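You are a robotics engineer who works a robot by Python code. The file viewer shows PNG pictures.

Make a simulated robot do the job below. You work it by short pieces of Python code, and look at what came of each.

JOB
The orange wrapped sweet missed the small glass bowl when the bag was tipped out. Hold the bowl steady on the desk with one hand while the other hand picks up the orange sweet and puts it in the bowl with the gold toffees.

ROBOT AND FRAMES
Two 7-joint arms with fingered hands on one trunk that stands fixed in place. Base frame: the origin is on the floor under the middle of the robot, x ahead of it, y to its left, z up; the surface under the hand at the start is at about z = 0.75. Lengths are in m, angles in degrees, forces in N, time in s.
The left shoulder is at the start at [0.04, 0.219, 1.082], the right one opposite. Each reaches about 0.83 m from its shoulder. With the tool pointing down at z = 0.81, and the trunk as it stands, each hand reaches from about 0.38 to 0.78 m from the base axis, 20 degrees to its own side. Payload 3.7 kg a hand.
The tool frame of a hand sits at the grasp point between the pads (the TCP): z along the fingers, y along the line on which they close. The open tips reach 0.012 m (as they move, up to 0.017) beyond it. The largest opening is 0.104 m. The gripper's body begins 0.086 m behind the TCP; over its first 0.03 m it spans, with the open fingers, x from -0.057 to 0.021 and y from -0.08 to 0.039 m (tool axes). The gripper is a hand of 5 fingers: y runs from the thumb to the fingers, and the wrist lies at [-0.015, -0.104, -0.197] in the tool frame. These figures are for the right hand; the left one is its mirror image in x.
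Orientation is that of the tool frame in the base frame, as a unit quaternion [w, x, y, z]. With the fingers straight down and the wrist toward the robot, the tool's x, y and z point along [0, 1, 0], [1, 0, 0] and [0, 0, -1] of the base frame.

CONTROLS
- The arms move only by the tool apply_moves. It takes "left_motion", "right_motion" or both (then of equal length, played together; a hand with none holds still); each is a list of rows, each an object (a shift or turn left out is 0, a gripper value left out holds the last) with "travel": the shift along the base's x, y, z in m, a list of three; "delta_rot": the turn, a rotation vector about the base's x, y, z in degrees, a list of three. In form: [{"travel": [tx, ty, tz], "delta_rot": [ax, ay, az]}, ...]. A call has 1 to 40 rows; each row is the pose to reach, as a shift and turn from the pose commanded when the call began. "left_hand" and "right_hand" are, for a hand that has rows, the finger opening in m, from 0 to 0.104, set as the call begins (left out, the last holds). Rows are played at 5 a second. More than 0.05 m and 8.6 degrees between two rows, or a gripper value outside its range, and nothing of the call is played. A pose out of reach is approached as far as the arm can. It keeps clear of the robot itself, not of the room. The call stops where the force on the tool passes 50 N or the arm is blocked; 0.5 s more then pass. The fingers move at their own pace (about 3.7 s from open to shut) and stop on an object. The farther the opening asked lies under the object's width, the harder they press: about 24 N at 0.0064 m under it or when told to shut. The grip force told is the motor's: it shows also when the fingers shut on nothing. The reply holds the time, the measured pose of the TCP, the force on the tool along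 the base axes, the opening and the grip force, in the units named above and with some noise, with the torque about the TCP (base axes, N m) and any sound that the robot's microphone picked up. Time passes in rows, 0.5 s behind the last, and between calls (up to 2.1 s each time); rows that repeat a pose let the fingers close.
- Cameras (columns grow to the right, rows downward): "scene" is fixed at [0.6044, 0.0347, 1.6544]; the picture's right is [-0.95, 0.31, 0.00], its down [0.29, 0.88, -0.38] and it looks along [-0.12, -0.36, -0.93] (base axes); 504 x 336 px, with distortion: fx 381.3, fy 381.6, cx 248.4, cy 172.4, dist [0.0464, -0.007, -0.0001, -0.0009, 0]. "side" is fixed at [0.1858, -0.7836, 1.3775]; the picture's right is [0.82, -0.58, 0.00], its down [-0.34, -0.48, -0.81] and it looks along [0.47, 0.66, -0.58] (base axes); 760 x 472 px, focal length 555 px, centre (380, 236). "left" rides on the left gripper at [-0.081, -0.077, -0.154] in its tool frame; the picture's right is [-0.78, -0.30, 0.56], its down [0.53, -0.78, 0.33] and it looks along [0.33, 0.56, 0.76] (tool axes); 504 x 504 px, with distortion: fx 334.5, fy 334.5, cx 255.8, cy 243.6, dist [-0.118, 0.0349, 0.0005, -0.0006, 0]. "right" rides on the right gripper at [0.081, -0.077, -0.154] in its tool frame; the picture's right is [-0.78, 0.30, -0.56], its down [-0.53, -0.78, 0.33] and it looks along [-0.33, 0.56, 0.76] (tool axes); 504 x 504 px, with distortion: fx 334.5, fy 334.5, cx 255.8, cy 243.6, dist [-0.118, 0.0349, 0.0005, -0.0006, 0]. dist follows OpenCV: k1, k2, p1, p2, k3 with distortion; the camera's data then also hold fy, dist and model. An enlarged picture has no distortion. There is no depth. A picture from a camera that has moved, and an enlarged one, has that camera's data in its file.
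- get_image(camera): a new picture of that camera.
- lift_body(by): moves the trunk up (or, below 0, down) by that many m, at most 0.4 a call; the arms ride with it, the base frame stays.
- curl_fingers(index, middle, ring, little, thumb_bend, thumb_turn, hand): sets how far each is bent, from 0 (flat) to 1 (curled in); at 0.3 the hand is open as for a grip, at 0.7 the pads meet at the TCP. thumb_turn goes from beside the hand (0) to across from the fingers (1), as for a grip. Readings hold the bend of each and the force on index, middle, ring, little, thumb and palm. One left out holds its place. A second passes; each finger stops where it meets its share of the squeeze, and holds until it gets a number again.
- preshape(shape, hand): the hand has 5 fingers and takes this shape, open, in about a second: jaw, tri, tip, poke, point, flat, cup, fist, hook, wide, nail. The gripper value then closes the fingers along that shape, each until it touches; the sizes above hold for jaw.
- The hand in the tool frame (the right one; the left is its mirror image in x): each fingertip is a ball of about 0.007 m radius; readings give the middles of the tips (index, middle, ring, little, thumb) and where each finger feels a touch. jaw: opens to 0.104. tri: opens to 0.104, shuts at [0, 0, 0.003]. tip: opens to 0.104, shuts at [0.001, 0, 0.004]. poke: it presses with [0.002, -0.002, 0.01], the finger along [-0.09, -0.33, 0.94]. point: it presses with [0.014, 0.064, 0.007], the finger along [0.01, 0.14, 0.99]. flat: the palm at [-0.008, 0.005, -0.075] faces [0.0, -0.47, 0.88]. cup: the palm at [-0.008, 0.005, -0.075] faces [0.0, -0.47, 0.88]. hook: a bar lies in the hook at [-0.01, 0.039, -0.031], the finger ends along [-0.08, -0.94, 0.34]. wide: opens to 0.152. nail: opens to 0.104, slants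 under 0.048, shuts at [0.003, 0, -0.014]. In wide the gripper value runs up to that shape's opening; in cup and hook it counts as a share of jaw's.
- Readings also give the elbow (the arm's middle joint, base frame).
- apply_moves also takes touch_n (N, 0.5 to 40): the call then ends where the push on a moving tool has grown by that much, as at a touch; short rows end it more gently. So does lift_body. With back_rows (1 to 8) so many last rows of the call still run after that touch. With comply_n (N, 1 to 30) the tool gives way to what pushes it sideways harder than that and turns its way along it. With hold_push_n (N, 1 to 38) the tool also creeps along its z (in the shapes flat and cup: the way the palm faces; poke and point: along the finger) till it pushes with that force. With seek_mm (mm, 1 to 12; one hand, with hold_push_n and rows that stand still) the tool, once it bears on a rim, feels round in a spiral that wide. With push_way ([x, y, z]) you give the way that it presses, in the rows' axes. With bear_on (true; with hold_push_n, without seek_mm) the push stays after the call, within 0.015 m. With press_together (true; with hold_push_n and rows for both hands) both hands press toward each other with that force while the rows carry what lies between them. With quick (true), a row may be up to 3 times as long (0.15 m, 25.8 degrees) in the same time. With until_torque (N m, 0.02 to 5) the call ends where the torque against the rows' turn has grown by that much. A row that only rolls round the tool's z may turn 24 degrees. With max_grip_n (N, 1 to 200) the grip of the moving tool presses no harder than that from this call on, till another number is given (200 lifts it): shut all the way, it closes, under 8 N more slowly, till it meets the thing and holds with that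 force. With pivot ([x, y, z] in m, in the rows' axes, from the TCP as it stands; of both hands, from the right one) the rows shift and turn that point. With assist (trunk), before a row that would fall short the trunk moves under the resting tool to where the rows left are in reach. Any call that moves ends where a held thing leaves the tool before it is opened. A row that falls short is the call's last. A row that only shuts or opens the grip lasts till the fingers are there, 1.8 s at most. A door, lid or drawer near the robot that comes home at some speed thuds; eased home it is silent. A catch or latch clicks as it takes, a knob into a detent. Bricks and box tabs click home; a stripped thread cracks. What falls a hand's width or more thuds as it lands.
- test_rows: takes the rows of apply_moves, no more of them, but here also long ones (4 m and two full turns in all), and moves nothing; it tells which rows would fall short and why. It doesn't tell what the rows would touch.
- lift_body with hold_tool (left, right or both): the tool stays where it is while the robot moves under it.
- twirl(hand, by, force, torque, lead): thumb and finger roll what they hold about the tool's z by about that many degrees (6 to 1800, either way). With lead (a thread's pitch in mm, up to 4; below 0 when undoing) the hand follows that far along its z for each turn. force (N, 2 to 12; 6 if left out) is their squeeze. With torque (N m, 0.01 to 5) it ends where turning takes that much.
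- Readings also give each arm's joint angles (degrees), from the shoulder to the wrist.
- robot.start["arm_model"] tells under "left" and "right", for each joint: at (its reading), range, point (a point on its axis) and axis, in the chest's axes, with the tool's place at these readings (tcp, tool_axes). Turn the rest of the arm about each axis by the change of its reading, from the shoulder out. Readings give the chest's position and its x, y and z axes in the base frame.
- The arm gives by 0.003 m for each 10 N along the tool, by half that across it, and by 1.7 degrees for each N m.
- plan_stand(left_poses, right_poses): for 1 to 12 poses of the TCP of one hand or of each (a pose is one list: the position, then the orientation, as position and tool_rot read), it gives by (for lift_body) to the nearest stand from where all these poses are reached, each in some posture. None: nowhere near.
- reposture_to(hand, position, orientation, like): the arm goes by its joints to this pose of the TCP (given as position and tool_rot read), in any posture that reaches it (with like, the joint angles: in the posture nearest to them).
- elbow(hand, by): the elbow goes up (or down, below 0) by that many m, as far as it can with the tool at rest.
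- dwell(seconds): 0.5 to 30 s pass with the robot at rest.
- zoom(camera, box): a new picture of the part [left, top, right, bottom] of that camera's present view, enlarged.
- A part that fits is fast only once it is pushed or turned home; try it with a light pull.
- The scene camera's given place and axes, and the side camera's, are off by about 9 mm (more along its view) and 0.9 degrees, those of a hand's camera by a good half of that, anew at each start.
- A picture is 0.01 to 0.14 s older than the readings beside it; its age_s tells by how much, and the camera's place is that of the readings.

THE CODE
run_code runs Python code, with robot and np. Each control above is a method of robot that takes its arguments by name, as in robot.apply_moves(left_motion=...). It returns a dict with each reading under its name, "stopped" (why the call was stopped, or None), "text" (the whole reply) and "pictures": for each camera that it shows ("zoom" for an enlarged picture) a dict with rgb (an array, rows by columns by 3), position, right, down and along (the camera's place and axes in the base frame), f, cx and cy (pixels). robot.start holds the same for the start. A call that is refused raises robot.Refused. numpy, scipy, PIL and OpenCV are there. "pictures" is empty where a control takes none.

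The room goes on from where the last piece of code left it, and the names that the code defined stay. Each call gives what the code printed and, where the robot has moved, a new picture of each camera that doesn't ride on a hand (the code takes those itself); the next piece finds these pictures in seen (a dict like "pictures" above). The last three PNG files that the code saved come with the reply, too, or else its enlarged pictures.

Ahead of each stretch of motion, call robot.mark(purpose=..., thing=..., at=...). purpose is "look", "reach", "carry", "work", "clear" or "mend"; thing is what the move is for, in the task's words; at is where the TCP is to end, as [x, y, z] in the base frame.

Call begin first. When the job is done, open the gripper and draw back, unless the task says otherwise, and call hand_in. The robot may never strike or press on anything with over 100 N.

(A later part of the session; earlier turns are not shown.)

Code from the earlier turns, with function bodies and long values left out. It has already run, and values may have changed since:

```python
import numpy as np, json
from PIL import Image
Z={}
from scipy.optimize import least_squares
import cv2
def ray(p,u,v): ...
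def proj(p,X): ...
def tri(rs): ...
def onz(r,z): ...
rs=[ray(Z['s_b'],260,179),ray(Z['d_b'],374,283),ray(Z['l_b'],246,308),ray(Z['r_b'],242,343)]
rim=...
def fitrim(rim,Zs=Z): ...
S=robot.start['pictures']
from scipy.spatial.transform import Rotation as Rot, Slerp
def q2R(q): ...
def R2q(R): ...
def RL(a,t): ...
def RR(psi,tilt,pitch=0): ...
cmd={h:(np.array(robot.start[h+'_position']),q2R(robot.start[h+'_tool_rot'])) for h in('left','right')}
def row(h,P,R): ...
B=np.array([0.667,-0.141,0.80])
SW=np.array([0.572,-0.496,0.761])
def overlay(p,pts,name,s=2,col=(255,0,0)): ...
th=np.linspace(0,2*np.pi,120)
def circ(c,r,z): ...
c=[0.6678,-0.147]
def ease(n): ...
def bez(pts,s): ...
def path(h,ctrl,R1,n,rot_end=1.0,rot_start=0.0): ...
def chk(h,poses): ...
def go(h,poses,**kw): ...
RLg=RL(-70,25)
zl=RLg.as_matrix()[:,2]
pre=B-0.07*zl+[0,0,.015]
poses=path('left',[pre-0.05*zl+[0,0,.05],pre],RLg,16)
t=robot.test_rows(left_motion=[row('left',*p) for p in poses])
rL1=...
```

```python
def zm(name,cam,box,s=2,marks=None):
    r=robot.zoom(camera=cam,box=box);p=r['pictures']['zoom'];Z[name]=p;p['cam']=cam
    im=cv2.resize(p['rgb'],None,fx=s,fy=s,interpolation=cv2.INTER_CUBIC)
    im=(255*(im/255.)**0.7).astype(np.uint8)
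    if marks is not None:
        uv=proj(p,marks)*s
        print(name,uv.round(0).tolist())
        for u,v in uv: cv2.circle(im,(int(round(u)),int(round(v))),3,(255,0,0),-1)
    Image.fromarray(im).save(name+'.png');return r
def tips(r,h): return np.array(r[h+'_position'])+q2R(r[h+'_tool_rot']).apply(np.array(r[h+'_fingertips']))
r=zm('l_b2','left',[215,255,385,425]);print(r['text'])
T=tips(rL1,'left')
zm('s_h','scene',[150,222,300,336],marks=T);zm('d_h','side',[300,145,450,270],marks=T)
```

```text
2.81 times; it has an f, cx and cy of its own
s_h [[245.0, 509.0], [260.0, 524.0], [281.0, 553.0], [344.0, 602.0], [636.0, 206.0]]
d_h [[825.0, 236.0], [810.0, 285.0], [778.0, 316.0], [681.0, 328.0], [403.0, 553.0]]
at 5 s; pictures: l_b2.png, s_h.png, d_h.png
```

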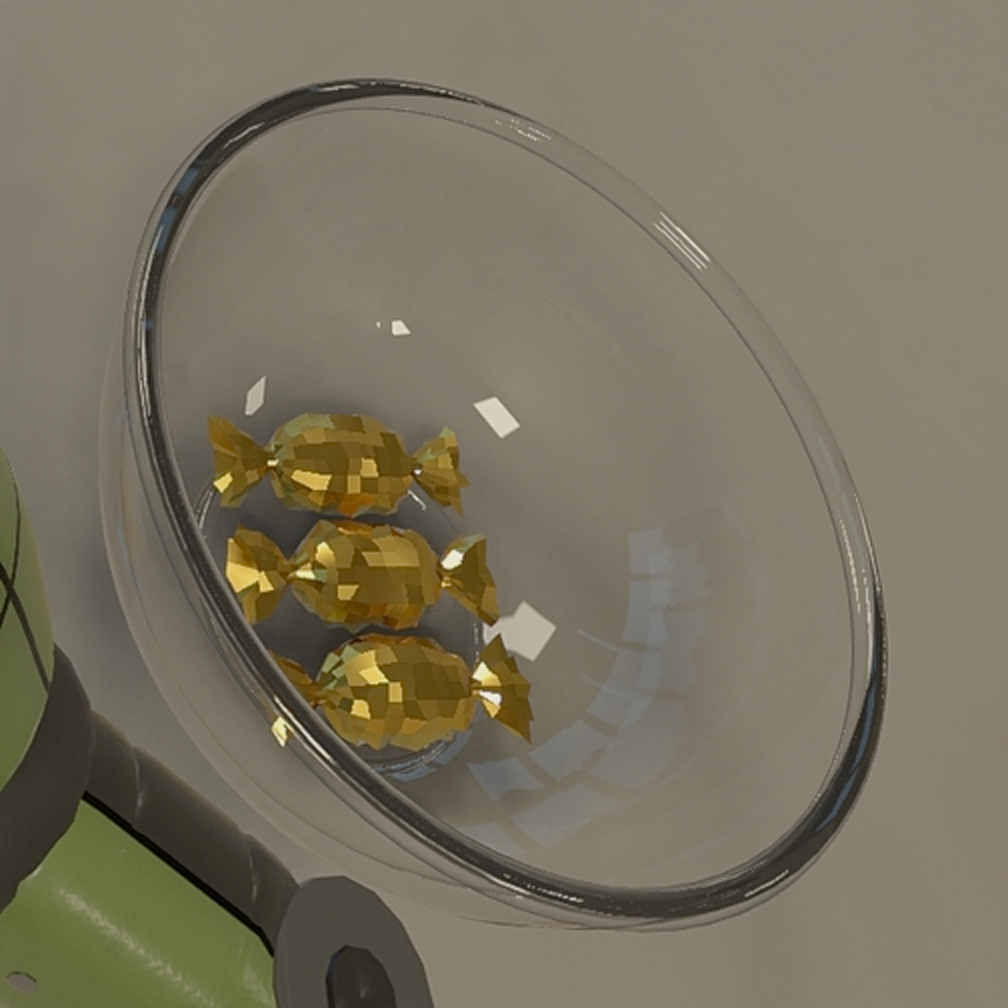

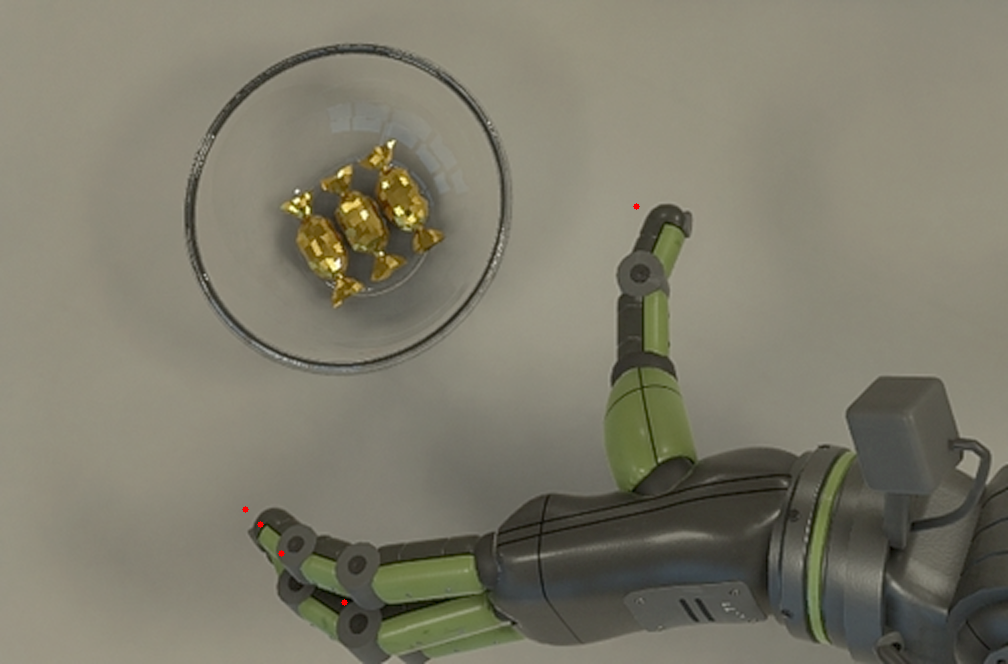

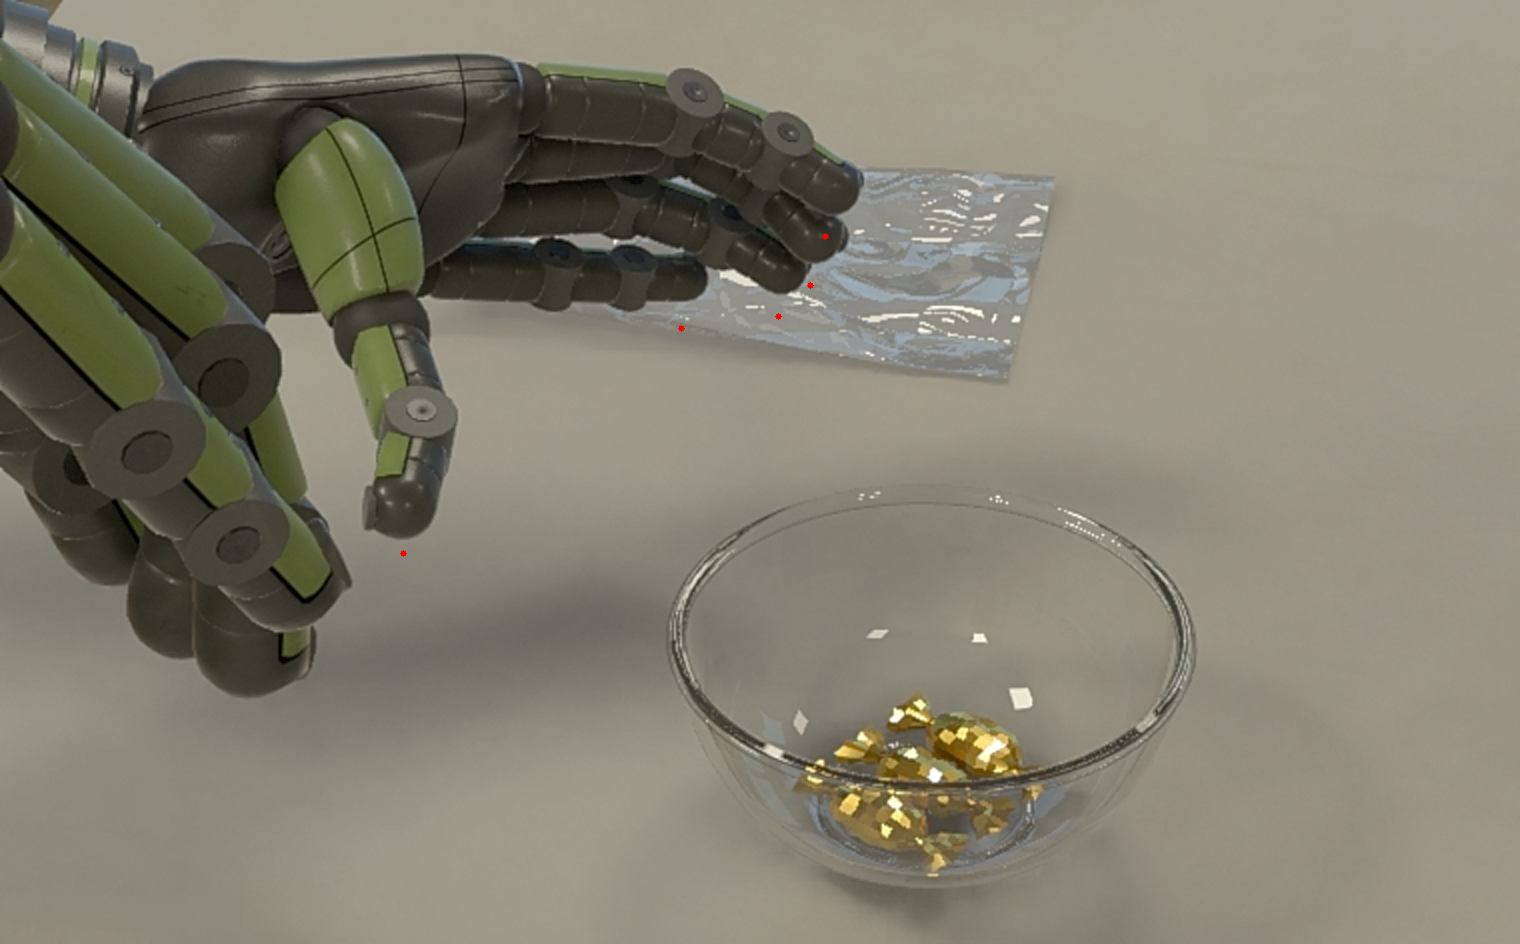

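```python
TR=tips(rL1,'right')
zm('l_t','left',[100,150,450,500],marks=T)
zm('s_rt','scene',[280,0,400,80],marks=TR);zm('d_rt','side',[140,160,340,285],marks=TR)
```

```text
l_t [[331.0, 111.0], [289.0, 153.0], [233.0, 180.0], [127.0, 212.0], [562.0, 900.0]]
s_rt [[181.0, 465.0], [147.0, 412.0], [123.0, 340.0], [117.0, 229.0], [654.0, 309.0]]
d_rt [[1134.0, 468.0], [1209.0, 537.0], [1274.0, 576.0], [1309.0, 523.0], [227.0, 825.0]]
at 5 s; pictures: l_t.png, s_rt.png, d_rt.png
```

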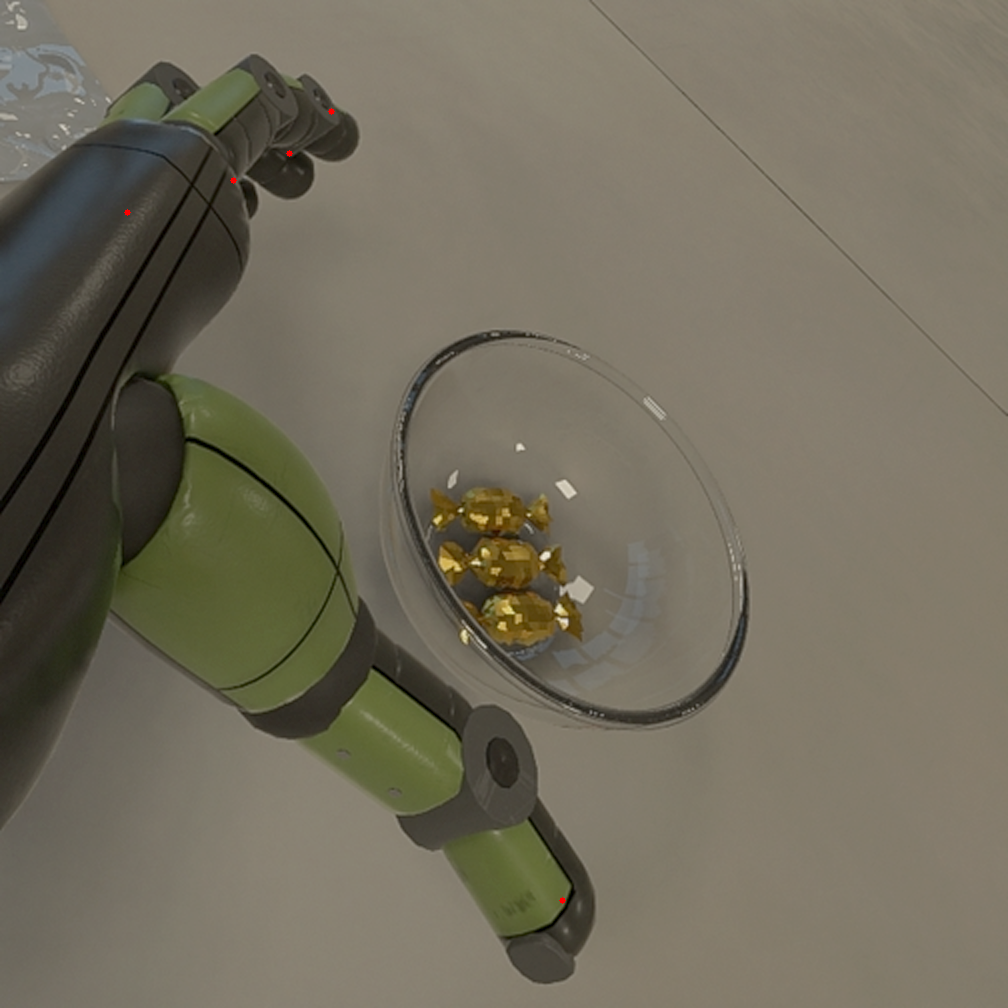

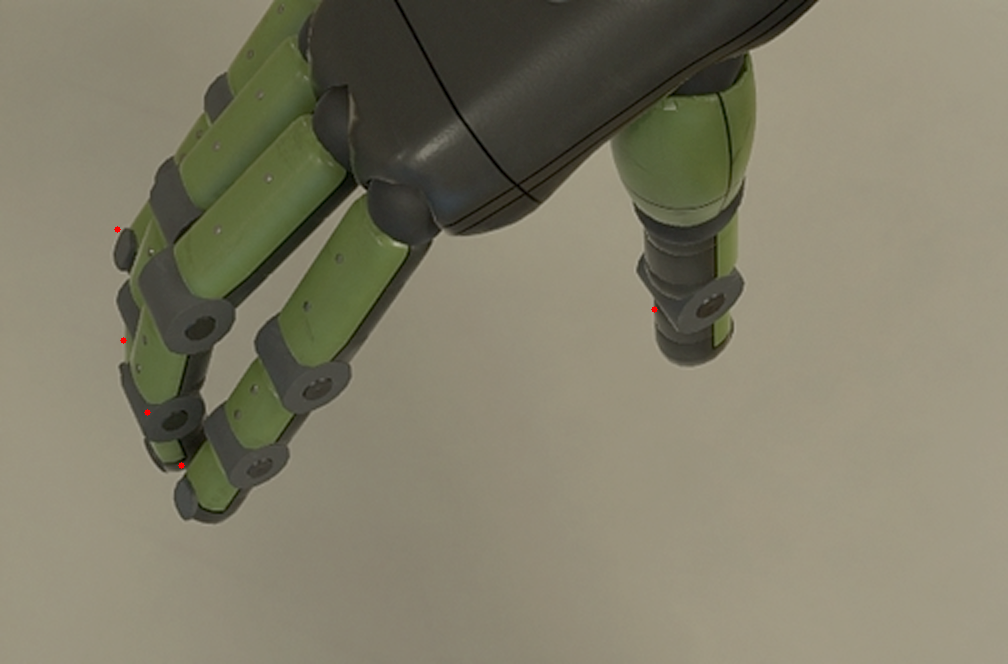

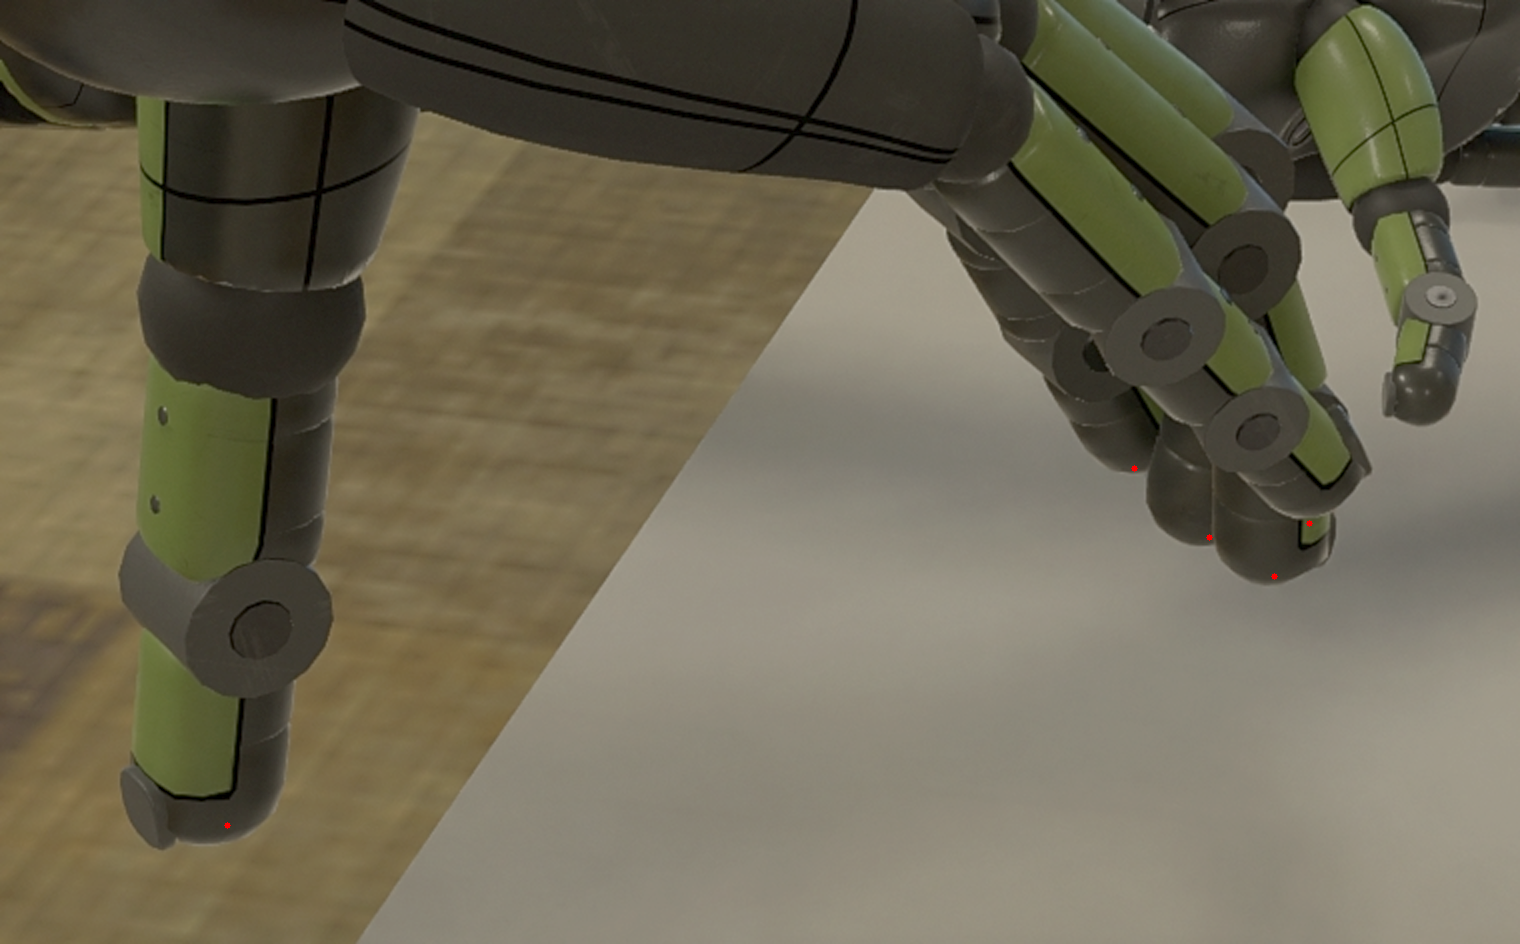

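```python
camof=lambda n:{'s':'scene','d':'side','l':'left','r':'right'}[n[0]]
CAMS=['scene','side','left','right']
rim['l_b2']=[(122,350),(360,78),(888,660),(640,931),(180,165),(600,165),(800,400),(830,840),(400,850),(210,620)]
known=[('s_h',T[4],(664,223)),('s_h',T[0],(273,526)),
('d_h',T[0],(833,187)),('d_h',T[1],(819,237)),('d_h',T[2],(784,268)),('d_h',T[3],(686,280)),('d_h',T[4],(405,506)),
('l_t',T[0],(332,135)),('l_t',T[1],(289,175)),('l_t',T[4],(552,912)),
('s_rt',TR[4],(692,332)),('s_rt',TR[0],(214,493)),
('d_rt',TR[4],(214,772)),('d_rt',TR[2],(1268,530)),('d_rt',TR[1],(1199,493)),('d_rt',TR[0],(1125,422)),('d_rt',TR[3],(1308,467))]
free={'ball':[('s_sw',(476,350)),('d_sw',(800,442)),('r_sw',(530,462))],
'tail':[('s_sw',(586,304)),('d_sw',(640,568)),('r_sw',(488,610))],
'n1':[('s_b',(497,313)),('l_b',(551,560)),('r_b',(560,735)),('l_b2',(444,576)),('d_b',(805,600))],
'n2':[('s_b',(545,402)),('l_b',(436,669)),('r_b',(410,642)),('l_b2',(291,573)),('d_b',(692,540))],
'n3':[('s_b',(440,348)),('l_b',(478,508)),('r_b',(588,668)),('l_b2',(417,468))],
'n4':[('s_b',(487,437)),('l_b',(362,613)),('r_b',(443,581)),('l_b2',(270,463)),('d_b',(753,496))]}
def cor(n,C):
    p=dict(Z[n]);c=C[camof(n)];M=np.stack([p['right'],p['down'],p['along']],1)
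    p['position']=p['position']+M@c[:3];M2=M@Rot.from_rotvec(c[3:]).as_matrix()
    p['right'],p['down'],p['along']=M2.T;return p
def bundle():
    names=list(free)
    x0=np.concatenate([np.zeros(24),[.667,-.141,.81,.061]]+[tri([ray(Z[n],uv[0]/2,uv[1]/2) for n,uv in free[k]])[0] for k in names])
    def un(x): return {c:x[6*i:6*i+6] for i,c in enumerate(CAMS)},x[24:28],{k:x[28+3*i:31+3*i] for i,k in enumerate(names)}
    def res(x):
        C,b,F=un(x);out=[];P={}
        def g(n):
            if n not in P:P[n]=cor(n,C)
            return P[n]
        for c in CAMS:
            k=1 if c in('scene','side') else .55
            out+=list(C[c][:3]/(np.array([.005,.005,.008])*k))+list(C[c][3:]/(np.radians(.55)*k))
        def e(n,X,uv,s):
            p=g(n);d=(X-p['position'])@p['along'];return list((proj(p,X)[0]-np.array(uv)/2)*d/p['f']/s)
        for n,X,uv in known: out+=e(n,X,uv,.001)
        for k in names:
            for n,uv in free[k]: out+=e(n,F[k],uv,.0007)
        for n,pts in rim.items():
            for u,v in pts:
                o,d=ray(g(n),u/2,v/2)
                Q=onz((o,d),b[2]);a0=np.arctan2(Q[1]-b[1],Q[0]-b[0]);nr=np.array([np.cos(a0),np.sin(a0),0]);tg=np.array([-nr[1],nr[0],0])
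                m=np.cross(tg,d);m/=np.linalg.norm(m)
                out.append(((np.linalg.norm(Q[:2]-b[:2])-b[3])*abs(m@nr)-0.0023)/.0008)
        return np.array(out)
    s=least_squares(res,x0,x_scale=.01);C,b,F=un(s.x)
    sd=np.sqrt(np.diag(np.linalg.inv(s.jac.T@s.jac)))
    print('rms',np.sqrt(np.mean(s.fun**2)),'max',abs(s.fun).max());print('rim',b,sd[24:28],'ball sd',sd[28:31])
    for c in CAMS: print(c,C[c][:3],np.degrees(C[c][3:]))
    print(F);return C,b,F
C,b,F=bundle()
```

```text
rms 0.6651235153647546 max 2.90851973481212
rim [ 0.6716 -0.1474  0.8035  0.0595] [0.0005 0.0005 0.0006 0.0002] ball sd [0.0011 0.0012 0.0016]
scene [-0.0042 -0.0039 -0.0005] [ 0.1552 -0.3727  0.1929]
side [0.002  0.0002 0.0028] [-0.6228 -0.1795 -0.1967]
left [-0.0005 -0.0052 -0.0067] [ 0.0058  0.3796 -0.1125]
right [0.0003 0.0004 0.0024] [ 0.0327  0.0961 -0.2772]
{'ball': array([ 0.5766, -0.5006,  0.7553]), 'tail': array([ 0.5569, -0.5024,  0.7559]), 'n1': array([ 0.6745, -0.1616,  0.76  ]), 'n2': array([ 0.668 , -0.134 ,  0.7606]), 'n3': array([ 0.6917, -0.1573,  0.7609]), 'n4': array([ 0.6856, -0.13  ,  0.761 ])}
at 5 s; pictures: none, as the robot has not moved
```

```python
pl,Rl=np.array(rL1['left_position']),q2R(rL1['left_tool_rot'])
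pr,Rr=np.array(rL1['right_position']),q2R(rL1['right_tool_rot'])
def cr(n,uv): return ray(cor(n,C),uv[0]/2,uv[1]/2)
for k,obs in {'iPIPhub':[('s_h',(357,565)),('d_h',(697,90)),('l_t',(273,85))],'iDIPhub':[('s_h',(295,543)),('d_h',(788,132)),('l_t',(321,98))],'tIPhub':[('s_h',(640,273)),('d_h',(421,409)),('l_t',(502,762))],'iMCP':[('s_h',(500,560)),('d_h',(522,97))],'tMCP':[('s_h',(643,375)),('d_h',(381,325))]}.items():
    X,e=tri([cr(*o) for o in obs]);print(k,Rl.inv().apply(X-pl),e)
def onx(r,p,R,x):
    o=R.inv().apply(r[0]-p);d=R.inv().apply(r[1]);return o+d*(x-o[0])/d[0]
print('mPIP',onx(cr('s_h',(358,622)),pl,Rl,.002),'mDIP',onx(cr('s_h',(294,585)),pl,Rl,.003))
print('rPIP',onx(cr('d_h',(635,186)),pl,Rl,.021),'lPIP',onx(cr('d_h',(558,253)),pl,Rl,.039),'lDIP',onx(cr('d_h',(632,257)),pl,Rl,.039))
print('right hand, jaw')
for k,uv,x in [('iPIP',(317,389),.018),('iDIP',(260,466),.015),('iMCP',(402,212),.011),('mPIP',(200,326),-.002),('mDIP',(175,420),-.003),('mMCP',(350,125),-.01)]:
    print(k,onx(cr('s_rt',uv),pr,Rr,x))
for k,uv,x in [('lPIP',(1165,339),-.053),('lDIP',(1257,432),-.051),('lMCP',(965,110),-.047),('rPIP',(1244,266),-.038),('tIP',(261,630),-.01),('tMCP',(252,300),0)]:
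    print(k,onx(cr('d_rt',uv),pr,Rr,x))
```

```text
iPIPhub [-0.0165  0.0658 -0.0524] [0.0002, 0.0003, 0.0003]
iDIPhub [-0.0144  0.0786 -0.0306] [0.0003, 0.0003, 0.0001]
tIPhub [-0.0079 -0.0642 -0.0289] [0.0002, 0.0002, 0.0003]
iMCP [-0.0104  0.0293 -0.0794] [0.0012, 0.0012]
tMCP [ 0.0017 -0.0443 -0.055 ] [0.0004, 0.0004]
mPIP [ 0.002   0.0768 -0.0583] mDIP [ 0.003   0.0881 -0.0319]
rPIP [ 0.021   0.0648 -0.0559] lPIP [ 0.039   0.0468 -0.0598] lDIP [ 0.039   0.063  -0.0475]
right hand, jaw
iPIP [ 0.018   0.0457 -0.0389]
iDIP [ 0.015   0.0536 -0.0142]
iMCP [ 0.011   0.0311 -0.0772]
mPIP [-0.002   0.0646 -0.0431]
mDIP [-0.003   0.0662 -0.0134]
mMCP [-0.01    0.0343 -0.0809]
lPIP [-0.053   0.0368 -0.0488]
lDIP [-0.051   0.0476 -0.0314]
lMCP [-0.047   0.0203 -0.0794]
rPIP [-0.038   0.0542 -0.044 ]
tIP [-0.01   -0.0521 -0.0213]
tMCP [ 0.     -0.0425 -0.0545]
at 5 s; pictures: none, as the robot has not moved
```

```python
W={'i':[(-.0104,.03,-.079),(-.0085,.0658,-.0524),(-.007,.0786,-.0306),(-.0056,.0826,-.0154)],
'm':[(.010,.034,-.081),(.0105,.0768,-.0583),(.011,.088,-.032),(.011,.083,-.013)],
'r':[(.029,.028,-.08),(.029,.065,-.056),(.028,.079,-.034),(.0275,.084,-.017)],
'l':[(.047,.02,-.079),(.046,.047,-.06),(.046,.063,-.0475),(.046,.0768,-.0364)],
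't':[(.002,-.03,-.095),(.001,-.0443,-.055),(0,-.0642,-.029),(-.001,-.0828,-.0149)]}
J={'i':[(-.0104,.03,-.079),(-.0085,.0457,-.039),(-.007,.0536,-.0142),(-.0056,.0585,.0023)],
'm':[(.010,.034,-.081),(.0105,.0646,-.043),(.011,.0662,-.0134),(.011,.059,.004)],
'r':[(.029,.028,-.08),(.029,.054,-.044),(.028,.06,-.017),(.0275,.06,-.0005)],
'l':[(.047,.02,-.079),(.045,.037,-.049),(.044,.0476,-.0314),(.0425,.0572,-.0193)],
't':[(.002,-.03,-.095),(.001,-.0425,-.0545),(0,-.052,-.0213),(0,-.0592,.0017)]}
prof=np.array([(0.0618,0),(0.0612,-.002),(0.0598,-.004),(.059,-.01),(.0565,-.02),(.052,-.03),(.045,-.04),(.035,-.05),(.026,-.058)])
pp=np.vstack([np.linspace(a,c,12) for a,c in zip(prof[:-1],prof[1:])]+[np.array([(0.0595+.0023*np.cos(a),.0023*np.sin(a)) for a in np.linspace(0,np.pi,10)])])
def clear(P,R,k,s):
    j=np.array(W[k])*(1-s)+np.array(J[k])*s
    pts=np.vstack([np.linspace(a,c,10) for a,c in zip(j[:-1],j[1:])]);rad=np.linspace(.0095,.007,30)
    if k=='t': rad=np.r_[np.full(8,.015),np.full(4,.011),np.full(18,.008)]
    X=P+R.apply(pts);rz=np.stack([np.linalg.norm(X[:,:2]-b[:2],axis=1),X[:,2]-b[2]],1)
    d=np.linalg.norm(rz[:,None]-pp[None],axis=2).min(1)-rad;i=d.argmin()
    return d[i],i,X[i],X[:,2].min()-.007
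for tl in (15,20,25):
  R=RL(-70,tl);hz=np.array([np.cos(np.radians(-70)),np.sin(np.radians(-70)),0]);hy=R.as_matrix()[:,1]
  for fw in (-.004,0,.004):
   for dz in (-.009,):
    P=np.array([b[0],b[1],b[2]+dz])+fw*hz;print('tilt',tl,'fw',fw,'dz',dz)
    for k in 'timrl':
        for s in np.arange(0,1.6,.02):
            d,i,X,zmin=clear(P,R,k,s)
            if d<0:break
        print('  ',k,'open clr %.4f s %.2f seg %d ang %.0f dz %.3f zmin %.3f'%(clear(P,R,k,0)[0],s,i,np.degrees(np.arctan2((X-b[:3])@hz,abs((X-b[:3])@hy))),X[2]-b[2],zmin))
```

```text
tilt 15 fw -0.004 dz -0.009
   t open clr -0.0006 s 0.00 seg 11 ang -50 dz 0.004 zmin 0.792
   i open clr 0.0152 s 0.54 seg 22 ang -17 dz 0.002 zmin 0.794
   m open clr 0.0199 s 0.82 seg 29 ang -5 dz -0.020 zmin 0.777
   r open clr 0.0233 s 1.20 seg 28 ang -10 dz -0.036 zmin 0.760
   l open clr 0.0269 s 1.58 seg 24 ang -36 dz -0.045 zmin 0.751
tilt 15 fw 0 dz -0.009
   t open clr -0.0034 s 0.00 seg 11 ang -47 dz 0.004 zmin 0.792
   i open clr 0.0132 s 0.50 seg 18 ang -19 dz 0.004 zmin 0.795
   m open clr 0.0163 s 0.82 seg 29 ang -2 dz -0.020 zmin 0.777
   r open clr 0.0199 s 1.16 seg 26 ang -10 dz -0.035 zmin 0.760
   l open clr 0.0237 s 1.54 seg 19 ang -40 dz -0.045 zmin 0.751
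tilt 15 fw 0.004 dz -0.009
   t open clr -0.0060 s 0.00 seg 11 ang -45 dz 0.004 zmin 0.792
   i open clr 0.0111 s 0.46 seg 17 ang -18 dz 0.005 zmin 0.795
   m open clr 0.0127 s 0.82 seg 29 ang 2 dz -0.020 zmin 0.777
   r open clr 0.0165 s 1.14 seg 24 ang -10 dz -0.034 zmin 0.760
   l open clr 0.0205 s 1.42 seg 19 ang -37 dz -0.044 zmin 0.751
tilt 20 fw -0.004 dz -0.009
   t open clr 0.0005 s 0.08 seg 17 ang -32 dz 0.003 zmin 0.793
   i open clr 0.0152 s 0.54 seg 23 ang -14 dz 0.003 zmin 0.795
   m open clr 0.0198 s 0.82 seg 29 ang -6 dz -0.020 zmin 0.777
   r open clr 0.0221 s 1.20 seg 27 ang -14 dz -0.035 zmin 0.761
   l open clr 0.0262 s 1.58 seg 24 ang -39 dz -0.043 zmin 0.753
tilt 20 fw 0 dz -0.009
   t open clr -0.0018 s 0.00 seg 11 ang -47 dz 0.008 zmin 0.794
   i open clr 0.0140 s 0.52 seg 23 ang -11 dz 0.003 zmin 0.795
   m open clr 0.0164 s 0.82 seg 29 ang -3 dz -0.020 zmin 0.777
   r open clr 0.0187 s 1.16 seg 26 ang -13 dz -0.034 zmin 0.761
   l open clr 0.0229 s 1.54 seg 19 ang -43 dz -0.042 zmin 0.753
tilt 20 fw 0.004 dz -0.009
   t open clr -0.0036 s 0.00 seg 11 ang -44 dz 0.008 zmin 0.794
   i open clr 0.0127 s 0.48 seg 22 ang -10 dz 0.004 zmin 0.795
   m open clr 0.0131 s 0.80 seg 29 ang 1 dz -0.020 zmin 0.777
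   r open clr 0.0153 s 1.12 seg 25 ang -11 dz -0.033 zmin 0.761
   l open clr 0.0196 s 1.40 seg 19 ang -40 dz -0.041 zmin 0.753
tilt 25 fw -0.004 dz -0.009
   t open clr 0.0012 s 0.10 seg 18 ang -28 dz 0.004 zmin 0.794
   i open clr 0.0152 s 0.54 seg 24 ang -12 dz 0.003 zmin 0.795
   m open clr 0.0197 s 0.82 seg 29 ang -7 dz -0.019 zmin 0.777
   r open clr 0.0203 s 1.20 seg 27 ang -17 dz -0.034 zmin 0.761
   l open clr 0.0259 s 1.58 seg 23 ang -43 dz -0.040 zmin 0.755
tilt 25 fw 0 dz -0.009
   t open clr -0.0005 s 0.00 seg 17 ang -28 dz 0.005 zmin 0.795
   i open clr 0.0143 s 0.52 seg 24 ang -9 dz 0.003 zmin 0.795
   m open clr 0.0175 s 0.82 seg 29 ang -3 dz -0.019 zmin 0.777
   r open clr 0.0168 s 1.14 seg 27 ang -13 dz -0.033 zmin 0.762
   l open clr 0.0225 s 1.52 seg 19 ang -45 dz -0.038 zmin 0.755
tilt 25 fw 0.004 dz -0.009
   t open clr -0.0019 s 0.00 seg 17 ang -25 dz 0.005 zmin 0.795
   i open clr 0.0136 s 0.50 seg 23 ang -7 dz 0.004 zmin 0.795
   m open clr 0.0146 s 0.80 seg 29 ang -0 dz -0.019 zmin 0.777
   r open clr 0.0133 s 1.10 seg 25 ang -13 dz -0.032 zmin 0.762
   l open clr 0.0191 s 1.36 seg 19 ang -42 dz -0.037 zmin 0.756
at 5 s; pictures: none, as the robot has not moved
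```

```python
def touch(P,R,k):
    for s in np.arange(0,1.6,.02):
        d,i,X,zmin=clear(P,R,k,s)
        if d<0:break
    rz=np.array([np.linalg.norm(X[:2]-b[:2]),X[2]-b[2]]);n=rz-pp[np.linalg.norm(rz-pp,axis=1).argmin()]
    return s,i,np.degrees(np.arctan2((X-b[:3])@hz,abs((X-b[:3])@hy))),np.degrees(np.arctan2(n[1],n[0])),clear(P,R,k,0)[0],zmin
for tl in (25,32):
  R=RL(-70,tl)
  for fw in (0.002,.008,.012):
   for dz in (-.004,-.008):
    best=None
    for lat in np.arange(-.012,.004,.001):
        P=np.array([b[0],b[1],b[2]+dz])+fw*hz+lat*hy
        e=abs(touch(P,R,'t')[0]-min(touch(P,R,'i')[0],touch(P,R,'m')[0]))
        if best is None or e<best[0]: best=(e,lat,P)
    print('tilt',tl,'fw',fw,'dz',dz,'lat %.3f'%best[1])
    print('    '+' | '.join(k+' s%.2f g%d a%.0f n%.0f c%.4f'%touch(best[2],R,k)[:5] for k in 'timr'))
```

```text
tilt 25 fw 0.002 dz -0.004 lat -0.005
    t s0.46 g19 a-18 n43 c0.0054 | i s0.42 g29 a-2 n32 c0.0109 | m s0.54 g29 a-5 n-12 c0.0122 | r s0.82 g25 a-18 n-23 c0.0121
tilt 25 fw 0.002 dz -0.008 lat -0.006
    t s0.36 g18 a-21 n27 c0.0033 | i s0.32 g26 a-8 n25 c0.0086 | m s0.54 g29 a-5 n-16 c0.0125 | r s0.84 g26 a-17 n-25 c0.0122
tilt 25 fw 0.008 dz -0.004 lat -0.006
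    t s0.42 g19 a-13 n44 c0.0045 | i s0.38 g28 a1 n36 c0.0095 | m s0.48 g29 a-1 n-17 c0.0105 | r s0.68 g23 a-17 n-17 c0.0064
tilt 25 fw 0.008 dz -0.008 lat -0.007
    t s0.26 g17 a-19 n33 c0.0017 | i s0.26 g26 a-3 n29 c0.0068 | m s0.48 g29 a-1 n-12 c0.0094 | r s0.68 g17 a-27 n-12 c0.0065
tilt 25 fw 0.012 dz -0.004 lat -0.006
    t s0.36 g19 a-10 n45 c0.0037 | i s0.40 g28 a5 n36 c0.0093 | m s0.48 g29 a3 n-16 c0.0102 | r s0.46 g5 a-56 n-17 c0.0029
tilt 25 fw 0.012 dz -0.008 lat -0.008
    t s0.24 g16 a-18 n45 c0.0011 | i s0.22 g25 a-2 n32 c0.0056 | m s0.44 g29 a2 n-17 c0.0066 | r s0.52 g6 a-53 n-8 c0.0026
tilt 32 fw 0.002 dz -0.004 lat -0.003
    t s0.46 g22 a-14 n49 c0.0058 | i s0.50 g29 a-0 n30 c0.0131 | m s0.62 g29 a-5 n-18 c0.0136 | r s0.88 g25 a-19 n-19 c0.0135
tilt 32 fw 0.002 dz -0.008 lat -0.005
    t s0.36 g19 a-17 n34 c0.0046 | i s0.36 g27 a-5 n24 c0.0098 | m s0.58 g29 a-6 n-18 c0.0131 | r s0.88 g24 a-21 n-22 c0.0117
tilt 32 fw 0.008 dz -0.004 lat -0.004
    t s0.46 g22 a-9 n50 c0.0053 | i s0.48 g28 a3 n37 c0.0118 | m s0.56 g29 a-1 n-13 c0.0118 | r s0.74 g16 a-29 n-16 c0.0082
tilt 32 fw 0.008 dz -0.008 lat -0.006
    t s0.34 g19 a-12 n35 c0.0038 | i s0.32 g27 a-0 n27 c0.0083 | m s0.52 g29 a-1 n-13 c0.0114 | r s0.68 g6 a-54 n-10 c0.0061
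tilt 32 fw 0.012 dz -0.004 lat -0.005
    t s0.48 g21 a-7 n54 c0.0054 | i s0.46 g28 a6 n39 c0.0109 | m s0.52 g29 a2 n-10 c0.0105 | r s0.46 g7 a-47 n11 c0.0047
tilt 32 fw 0.012 dz -0.008 lat -0.006
    t s0.28 g19 a-9 n37 c0.0031 | i s0.32 g26 a2 n30 c0.0082 | m s0.52 g29 a2 n-13 c0.0110 | r s0.34 g5 a-55 n10 c0.0028
at 5 s; pictures: none, as the robot has not moved
```

```python
RLg=RL(-70,30)
PL=np.array([b[0],b[1],b[2]-.007])+.006*hz-.006*hy
poses=path('left',[PL-0.04*hz+[0,0,.028]-0.003*hy,PL],RLg,9)
print(PL,chk('left',poses));cl=np.array([[clear(P,R,k,0)[0] for k in 'timrl'] for P,R in poses]);print(cl)
if cl.min()>.003:
    robot.mark(purpose='reach',thing='small glass bowl',at=PL.tolist())
    r=go('left',poses);rL2=r;print('\n'.join(l for l in r['text'].split('\n') if not l.startswith('right')))
    zm('l_g','left',[130,150,450,500]);zm('s_g','scene',[140,210,270,310]);zm('d_g','side',[320,175,460,280])
```

```text
[ 0.668  -0.1551  0.7965] (np.float64(0.015781407040770815), np.float64(0.8682408883346584))
[[0.065  0.0652 0.0584 0.0606 0.0746]
 [0.0599 0.059  0.0521 0.0544 0.0683]
 [0.0518 0.0496 0.0425 0.0452 0.0589]
 [0.0414 0.0386 0.0315 0.0348 0.0479]
 [0.03   0.0275 0.0209 0.0257 0.0366]
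 [0.0195 0.0183 0.0134 0.0206 0.0268]
 [0.0114 0.0121 0.0106 0.0164 0.0196]
 [0.0062 0.0094 0.0109 0.01   0.015 ]
 [0.0044 0.0087 0.0114 0.0078 0.0134]]
clock: 7.2
left_position: [0.6661, -0.1539, 0.7985]
left_tool_rot: [0.409, 0.497, 0.708, -0.289]
left_ft_force: [-0.6, 0.1, 0.5]
left_torque: [0.01, -0.01, 0.01]
left_opening: 0.1518
left_grasp_force: 0.1
left_shape: wide
left_bend: [0.14, 0.16, 0.13, 0.0, 0.0, 1.0]
left_finger forces: [0.1, 0.1, 0.0, 0.0, 0.1, 0.0]
left_fingertips: [[-0.0056, 0.0826, -0.0154], [0.0111, 0.083, -0.013], [0.0275, 0.084, -0.017], [0.046, 0.0768, -0.0364], [-0.001, -0.0828, -0.0149]]
left_joint angles: [53.9, -2.4, -61.9, 54.5, 7.4, -28.9, 112.3]
left_elbow: [0.299, 0.1859, 0.9067]
left joints allow a turn about the tool's z of: [60.0, -70.0]
trunk travel left (down, up): [-0.319, 0.152]
chest position: [0.001, -0.0035, 1.0826]
chest axes: [[1.0, 0.0, -0.001], [0.0, 1.0, 0.0023], [0.001, -0.0023, 1.0]]
at 7 s; pictures: scene, side, l_g.png, s_g.png, d_g.png
```

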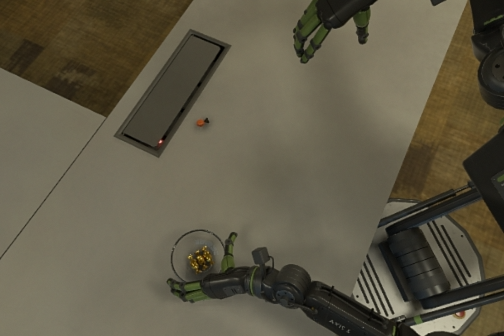

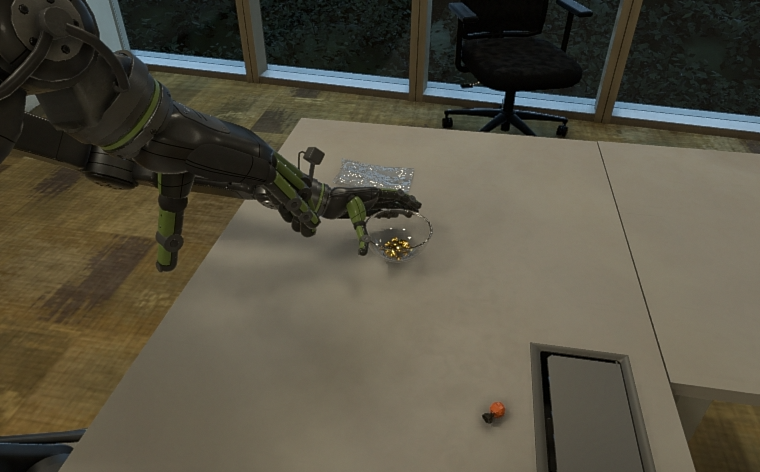

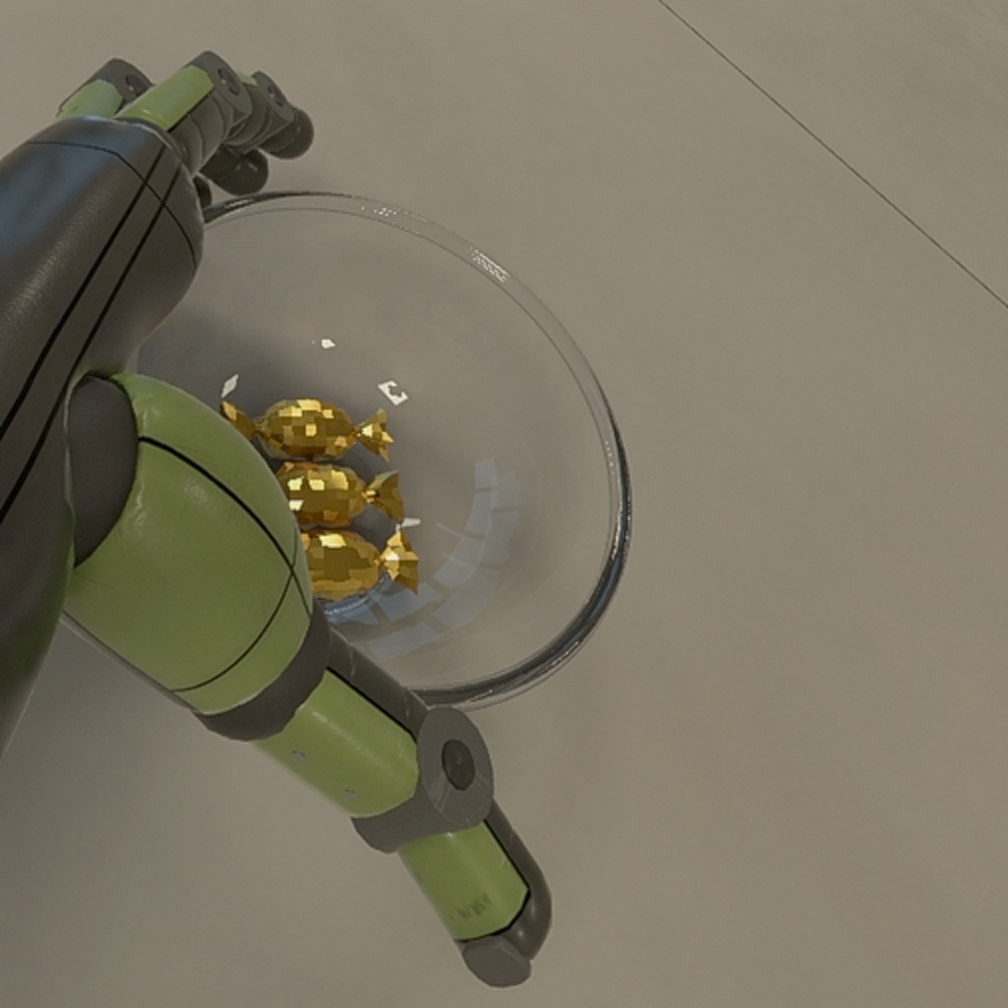

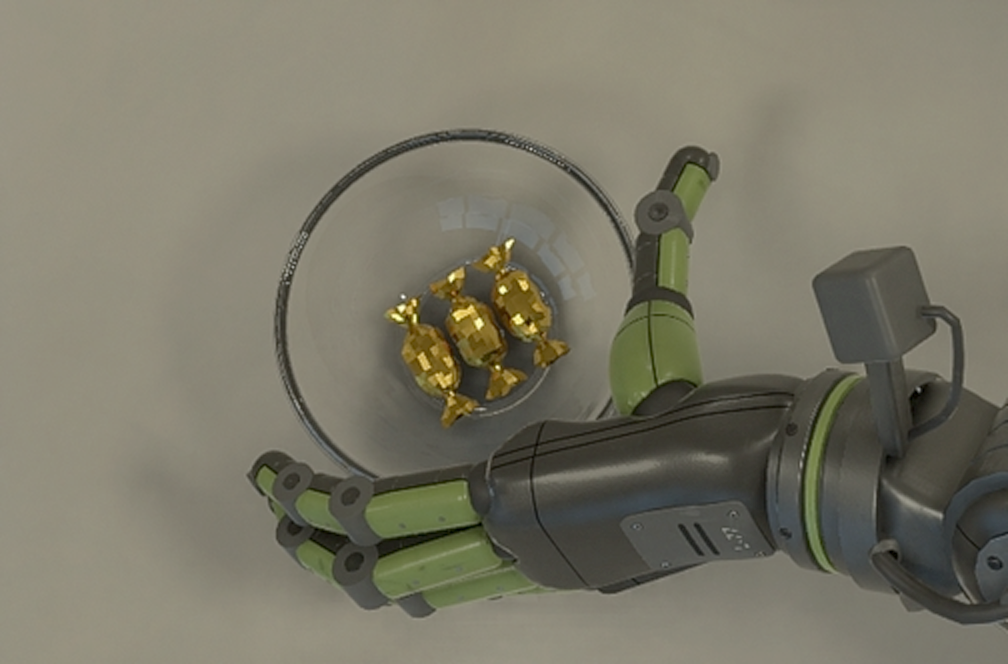

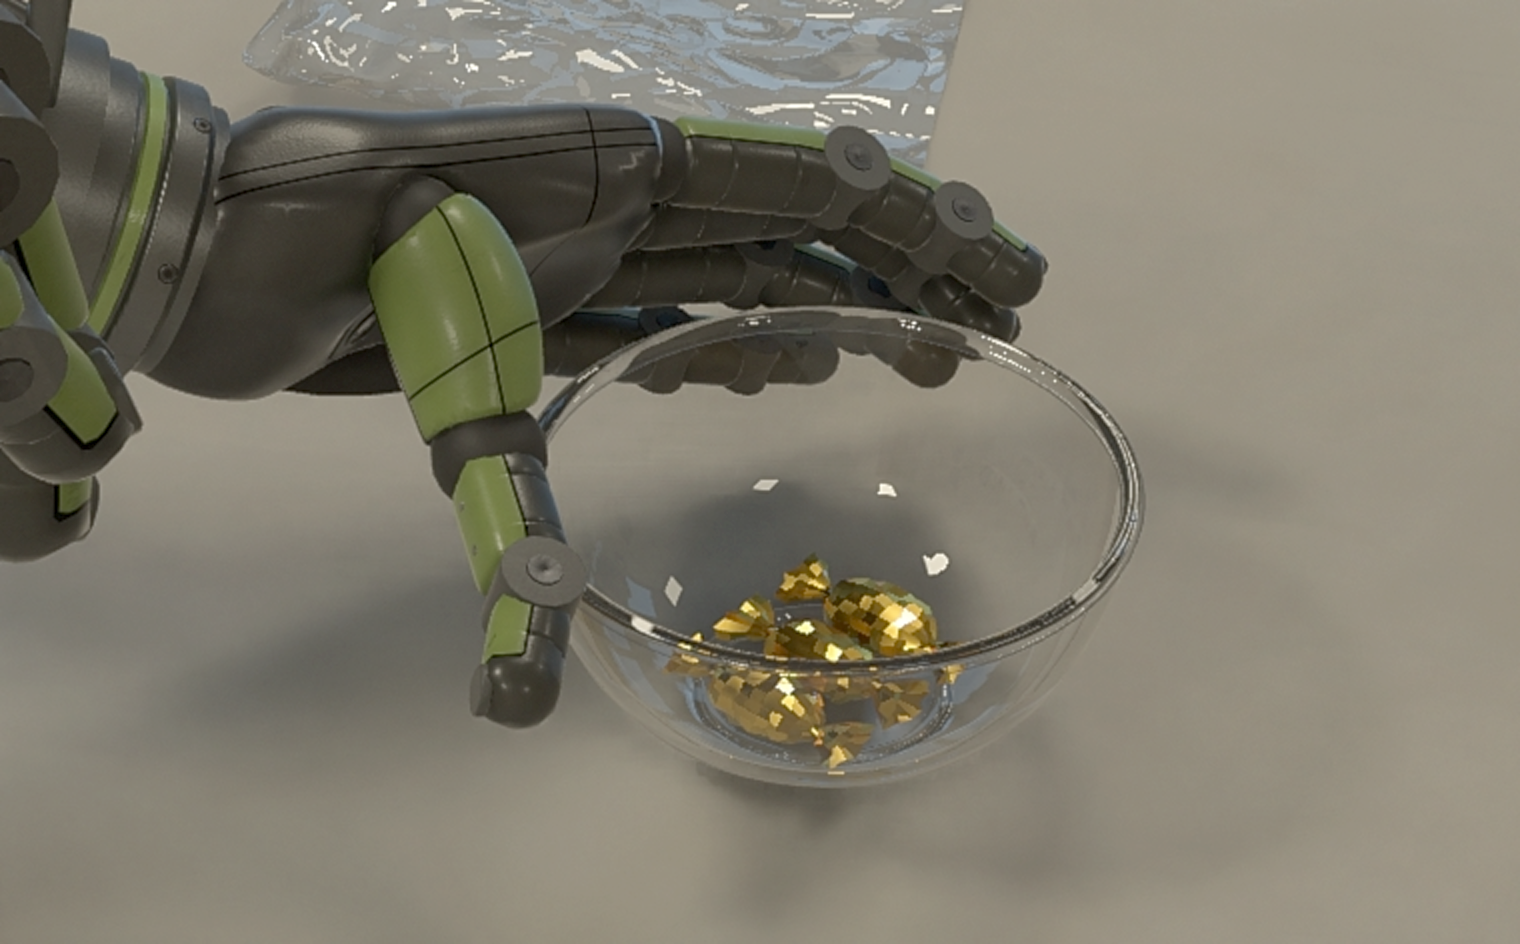

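```python
def show(r,h=None):
    o={'left':'right','right':'left'}.get(h,'#')
    print('stopped:',r['stopped']);print('\n'.join(l for l in r['text'].split('\n') if not l.startswith((o,'chest','trunk'))))
robot.mark(purpose='work',thing='small glass bowl (hold it steady)',at=PL.tolist())
P2=PL+[.001,-.0005,-.0015]
r=go('left',[(P2,RLg)]*5,left_hand=0.118,max_grip_n=5);rL3=r;show(r,'left')
zm('l_g2','left',[130,150,450,500]);zm('s_g2','scene',[140,210,270,310]);zm('d_g2','side',[320,175,460,280])
```

```text
stopped: None
clock: 8.6
left_position: [0.6692, -0.1543, 0.7963]
left_tool_rot: [0.409, 0.498, 0.709, -0.288]
left_ft_force: [1.5, 0.6, 0.5]
left_mean force: [0.47, 0.28, 0.48]
left_torque: [0.03, -0.07, 0.0]
left_opening: 0.1291
left_grasp_force: 4.6
left_shape: wide
left_bend: [0.25, 0.24, 0.26, 0.23, 0.0, 1.0]
left_finger forces: [0.9, 0.1, 0.0, 0.1, 0.1, 0.0]
left_fingertips: [[-0.0062, 0.0691, -0.005], [0.0107, 0.0704, -0.0025], [0.0276, 0.0667, -0.0039], [0.0432, 0.0636, -0.0234], [-0.0002, -0.0708, -0.0054]]
left_touch: [[-0.0055, 0.0628, -0.0094], -, -, -, -]
left_joint angles: [54.7, -2.3, -63.5, 53.6, 7.4, -28.2, 114.0]
left_elbow: [0.3045, 0.1872, 0.9082]
left joints allow a turn about the tool's z of: [60.0, -70.0]
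at 9 s; pictures: scene, side, l_g2.png, s_g2.png, d_g2.png
```

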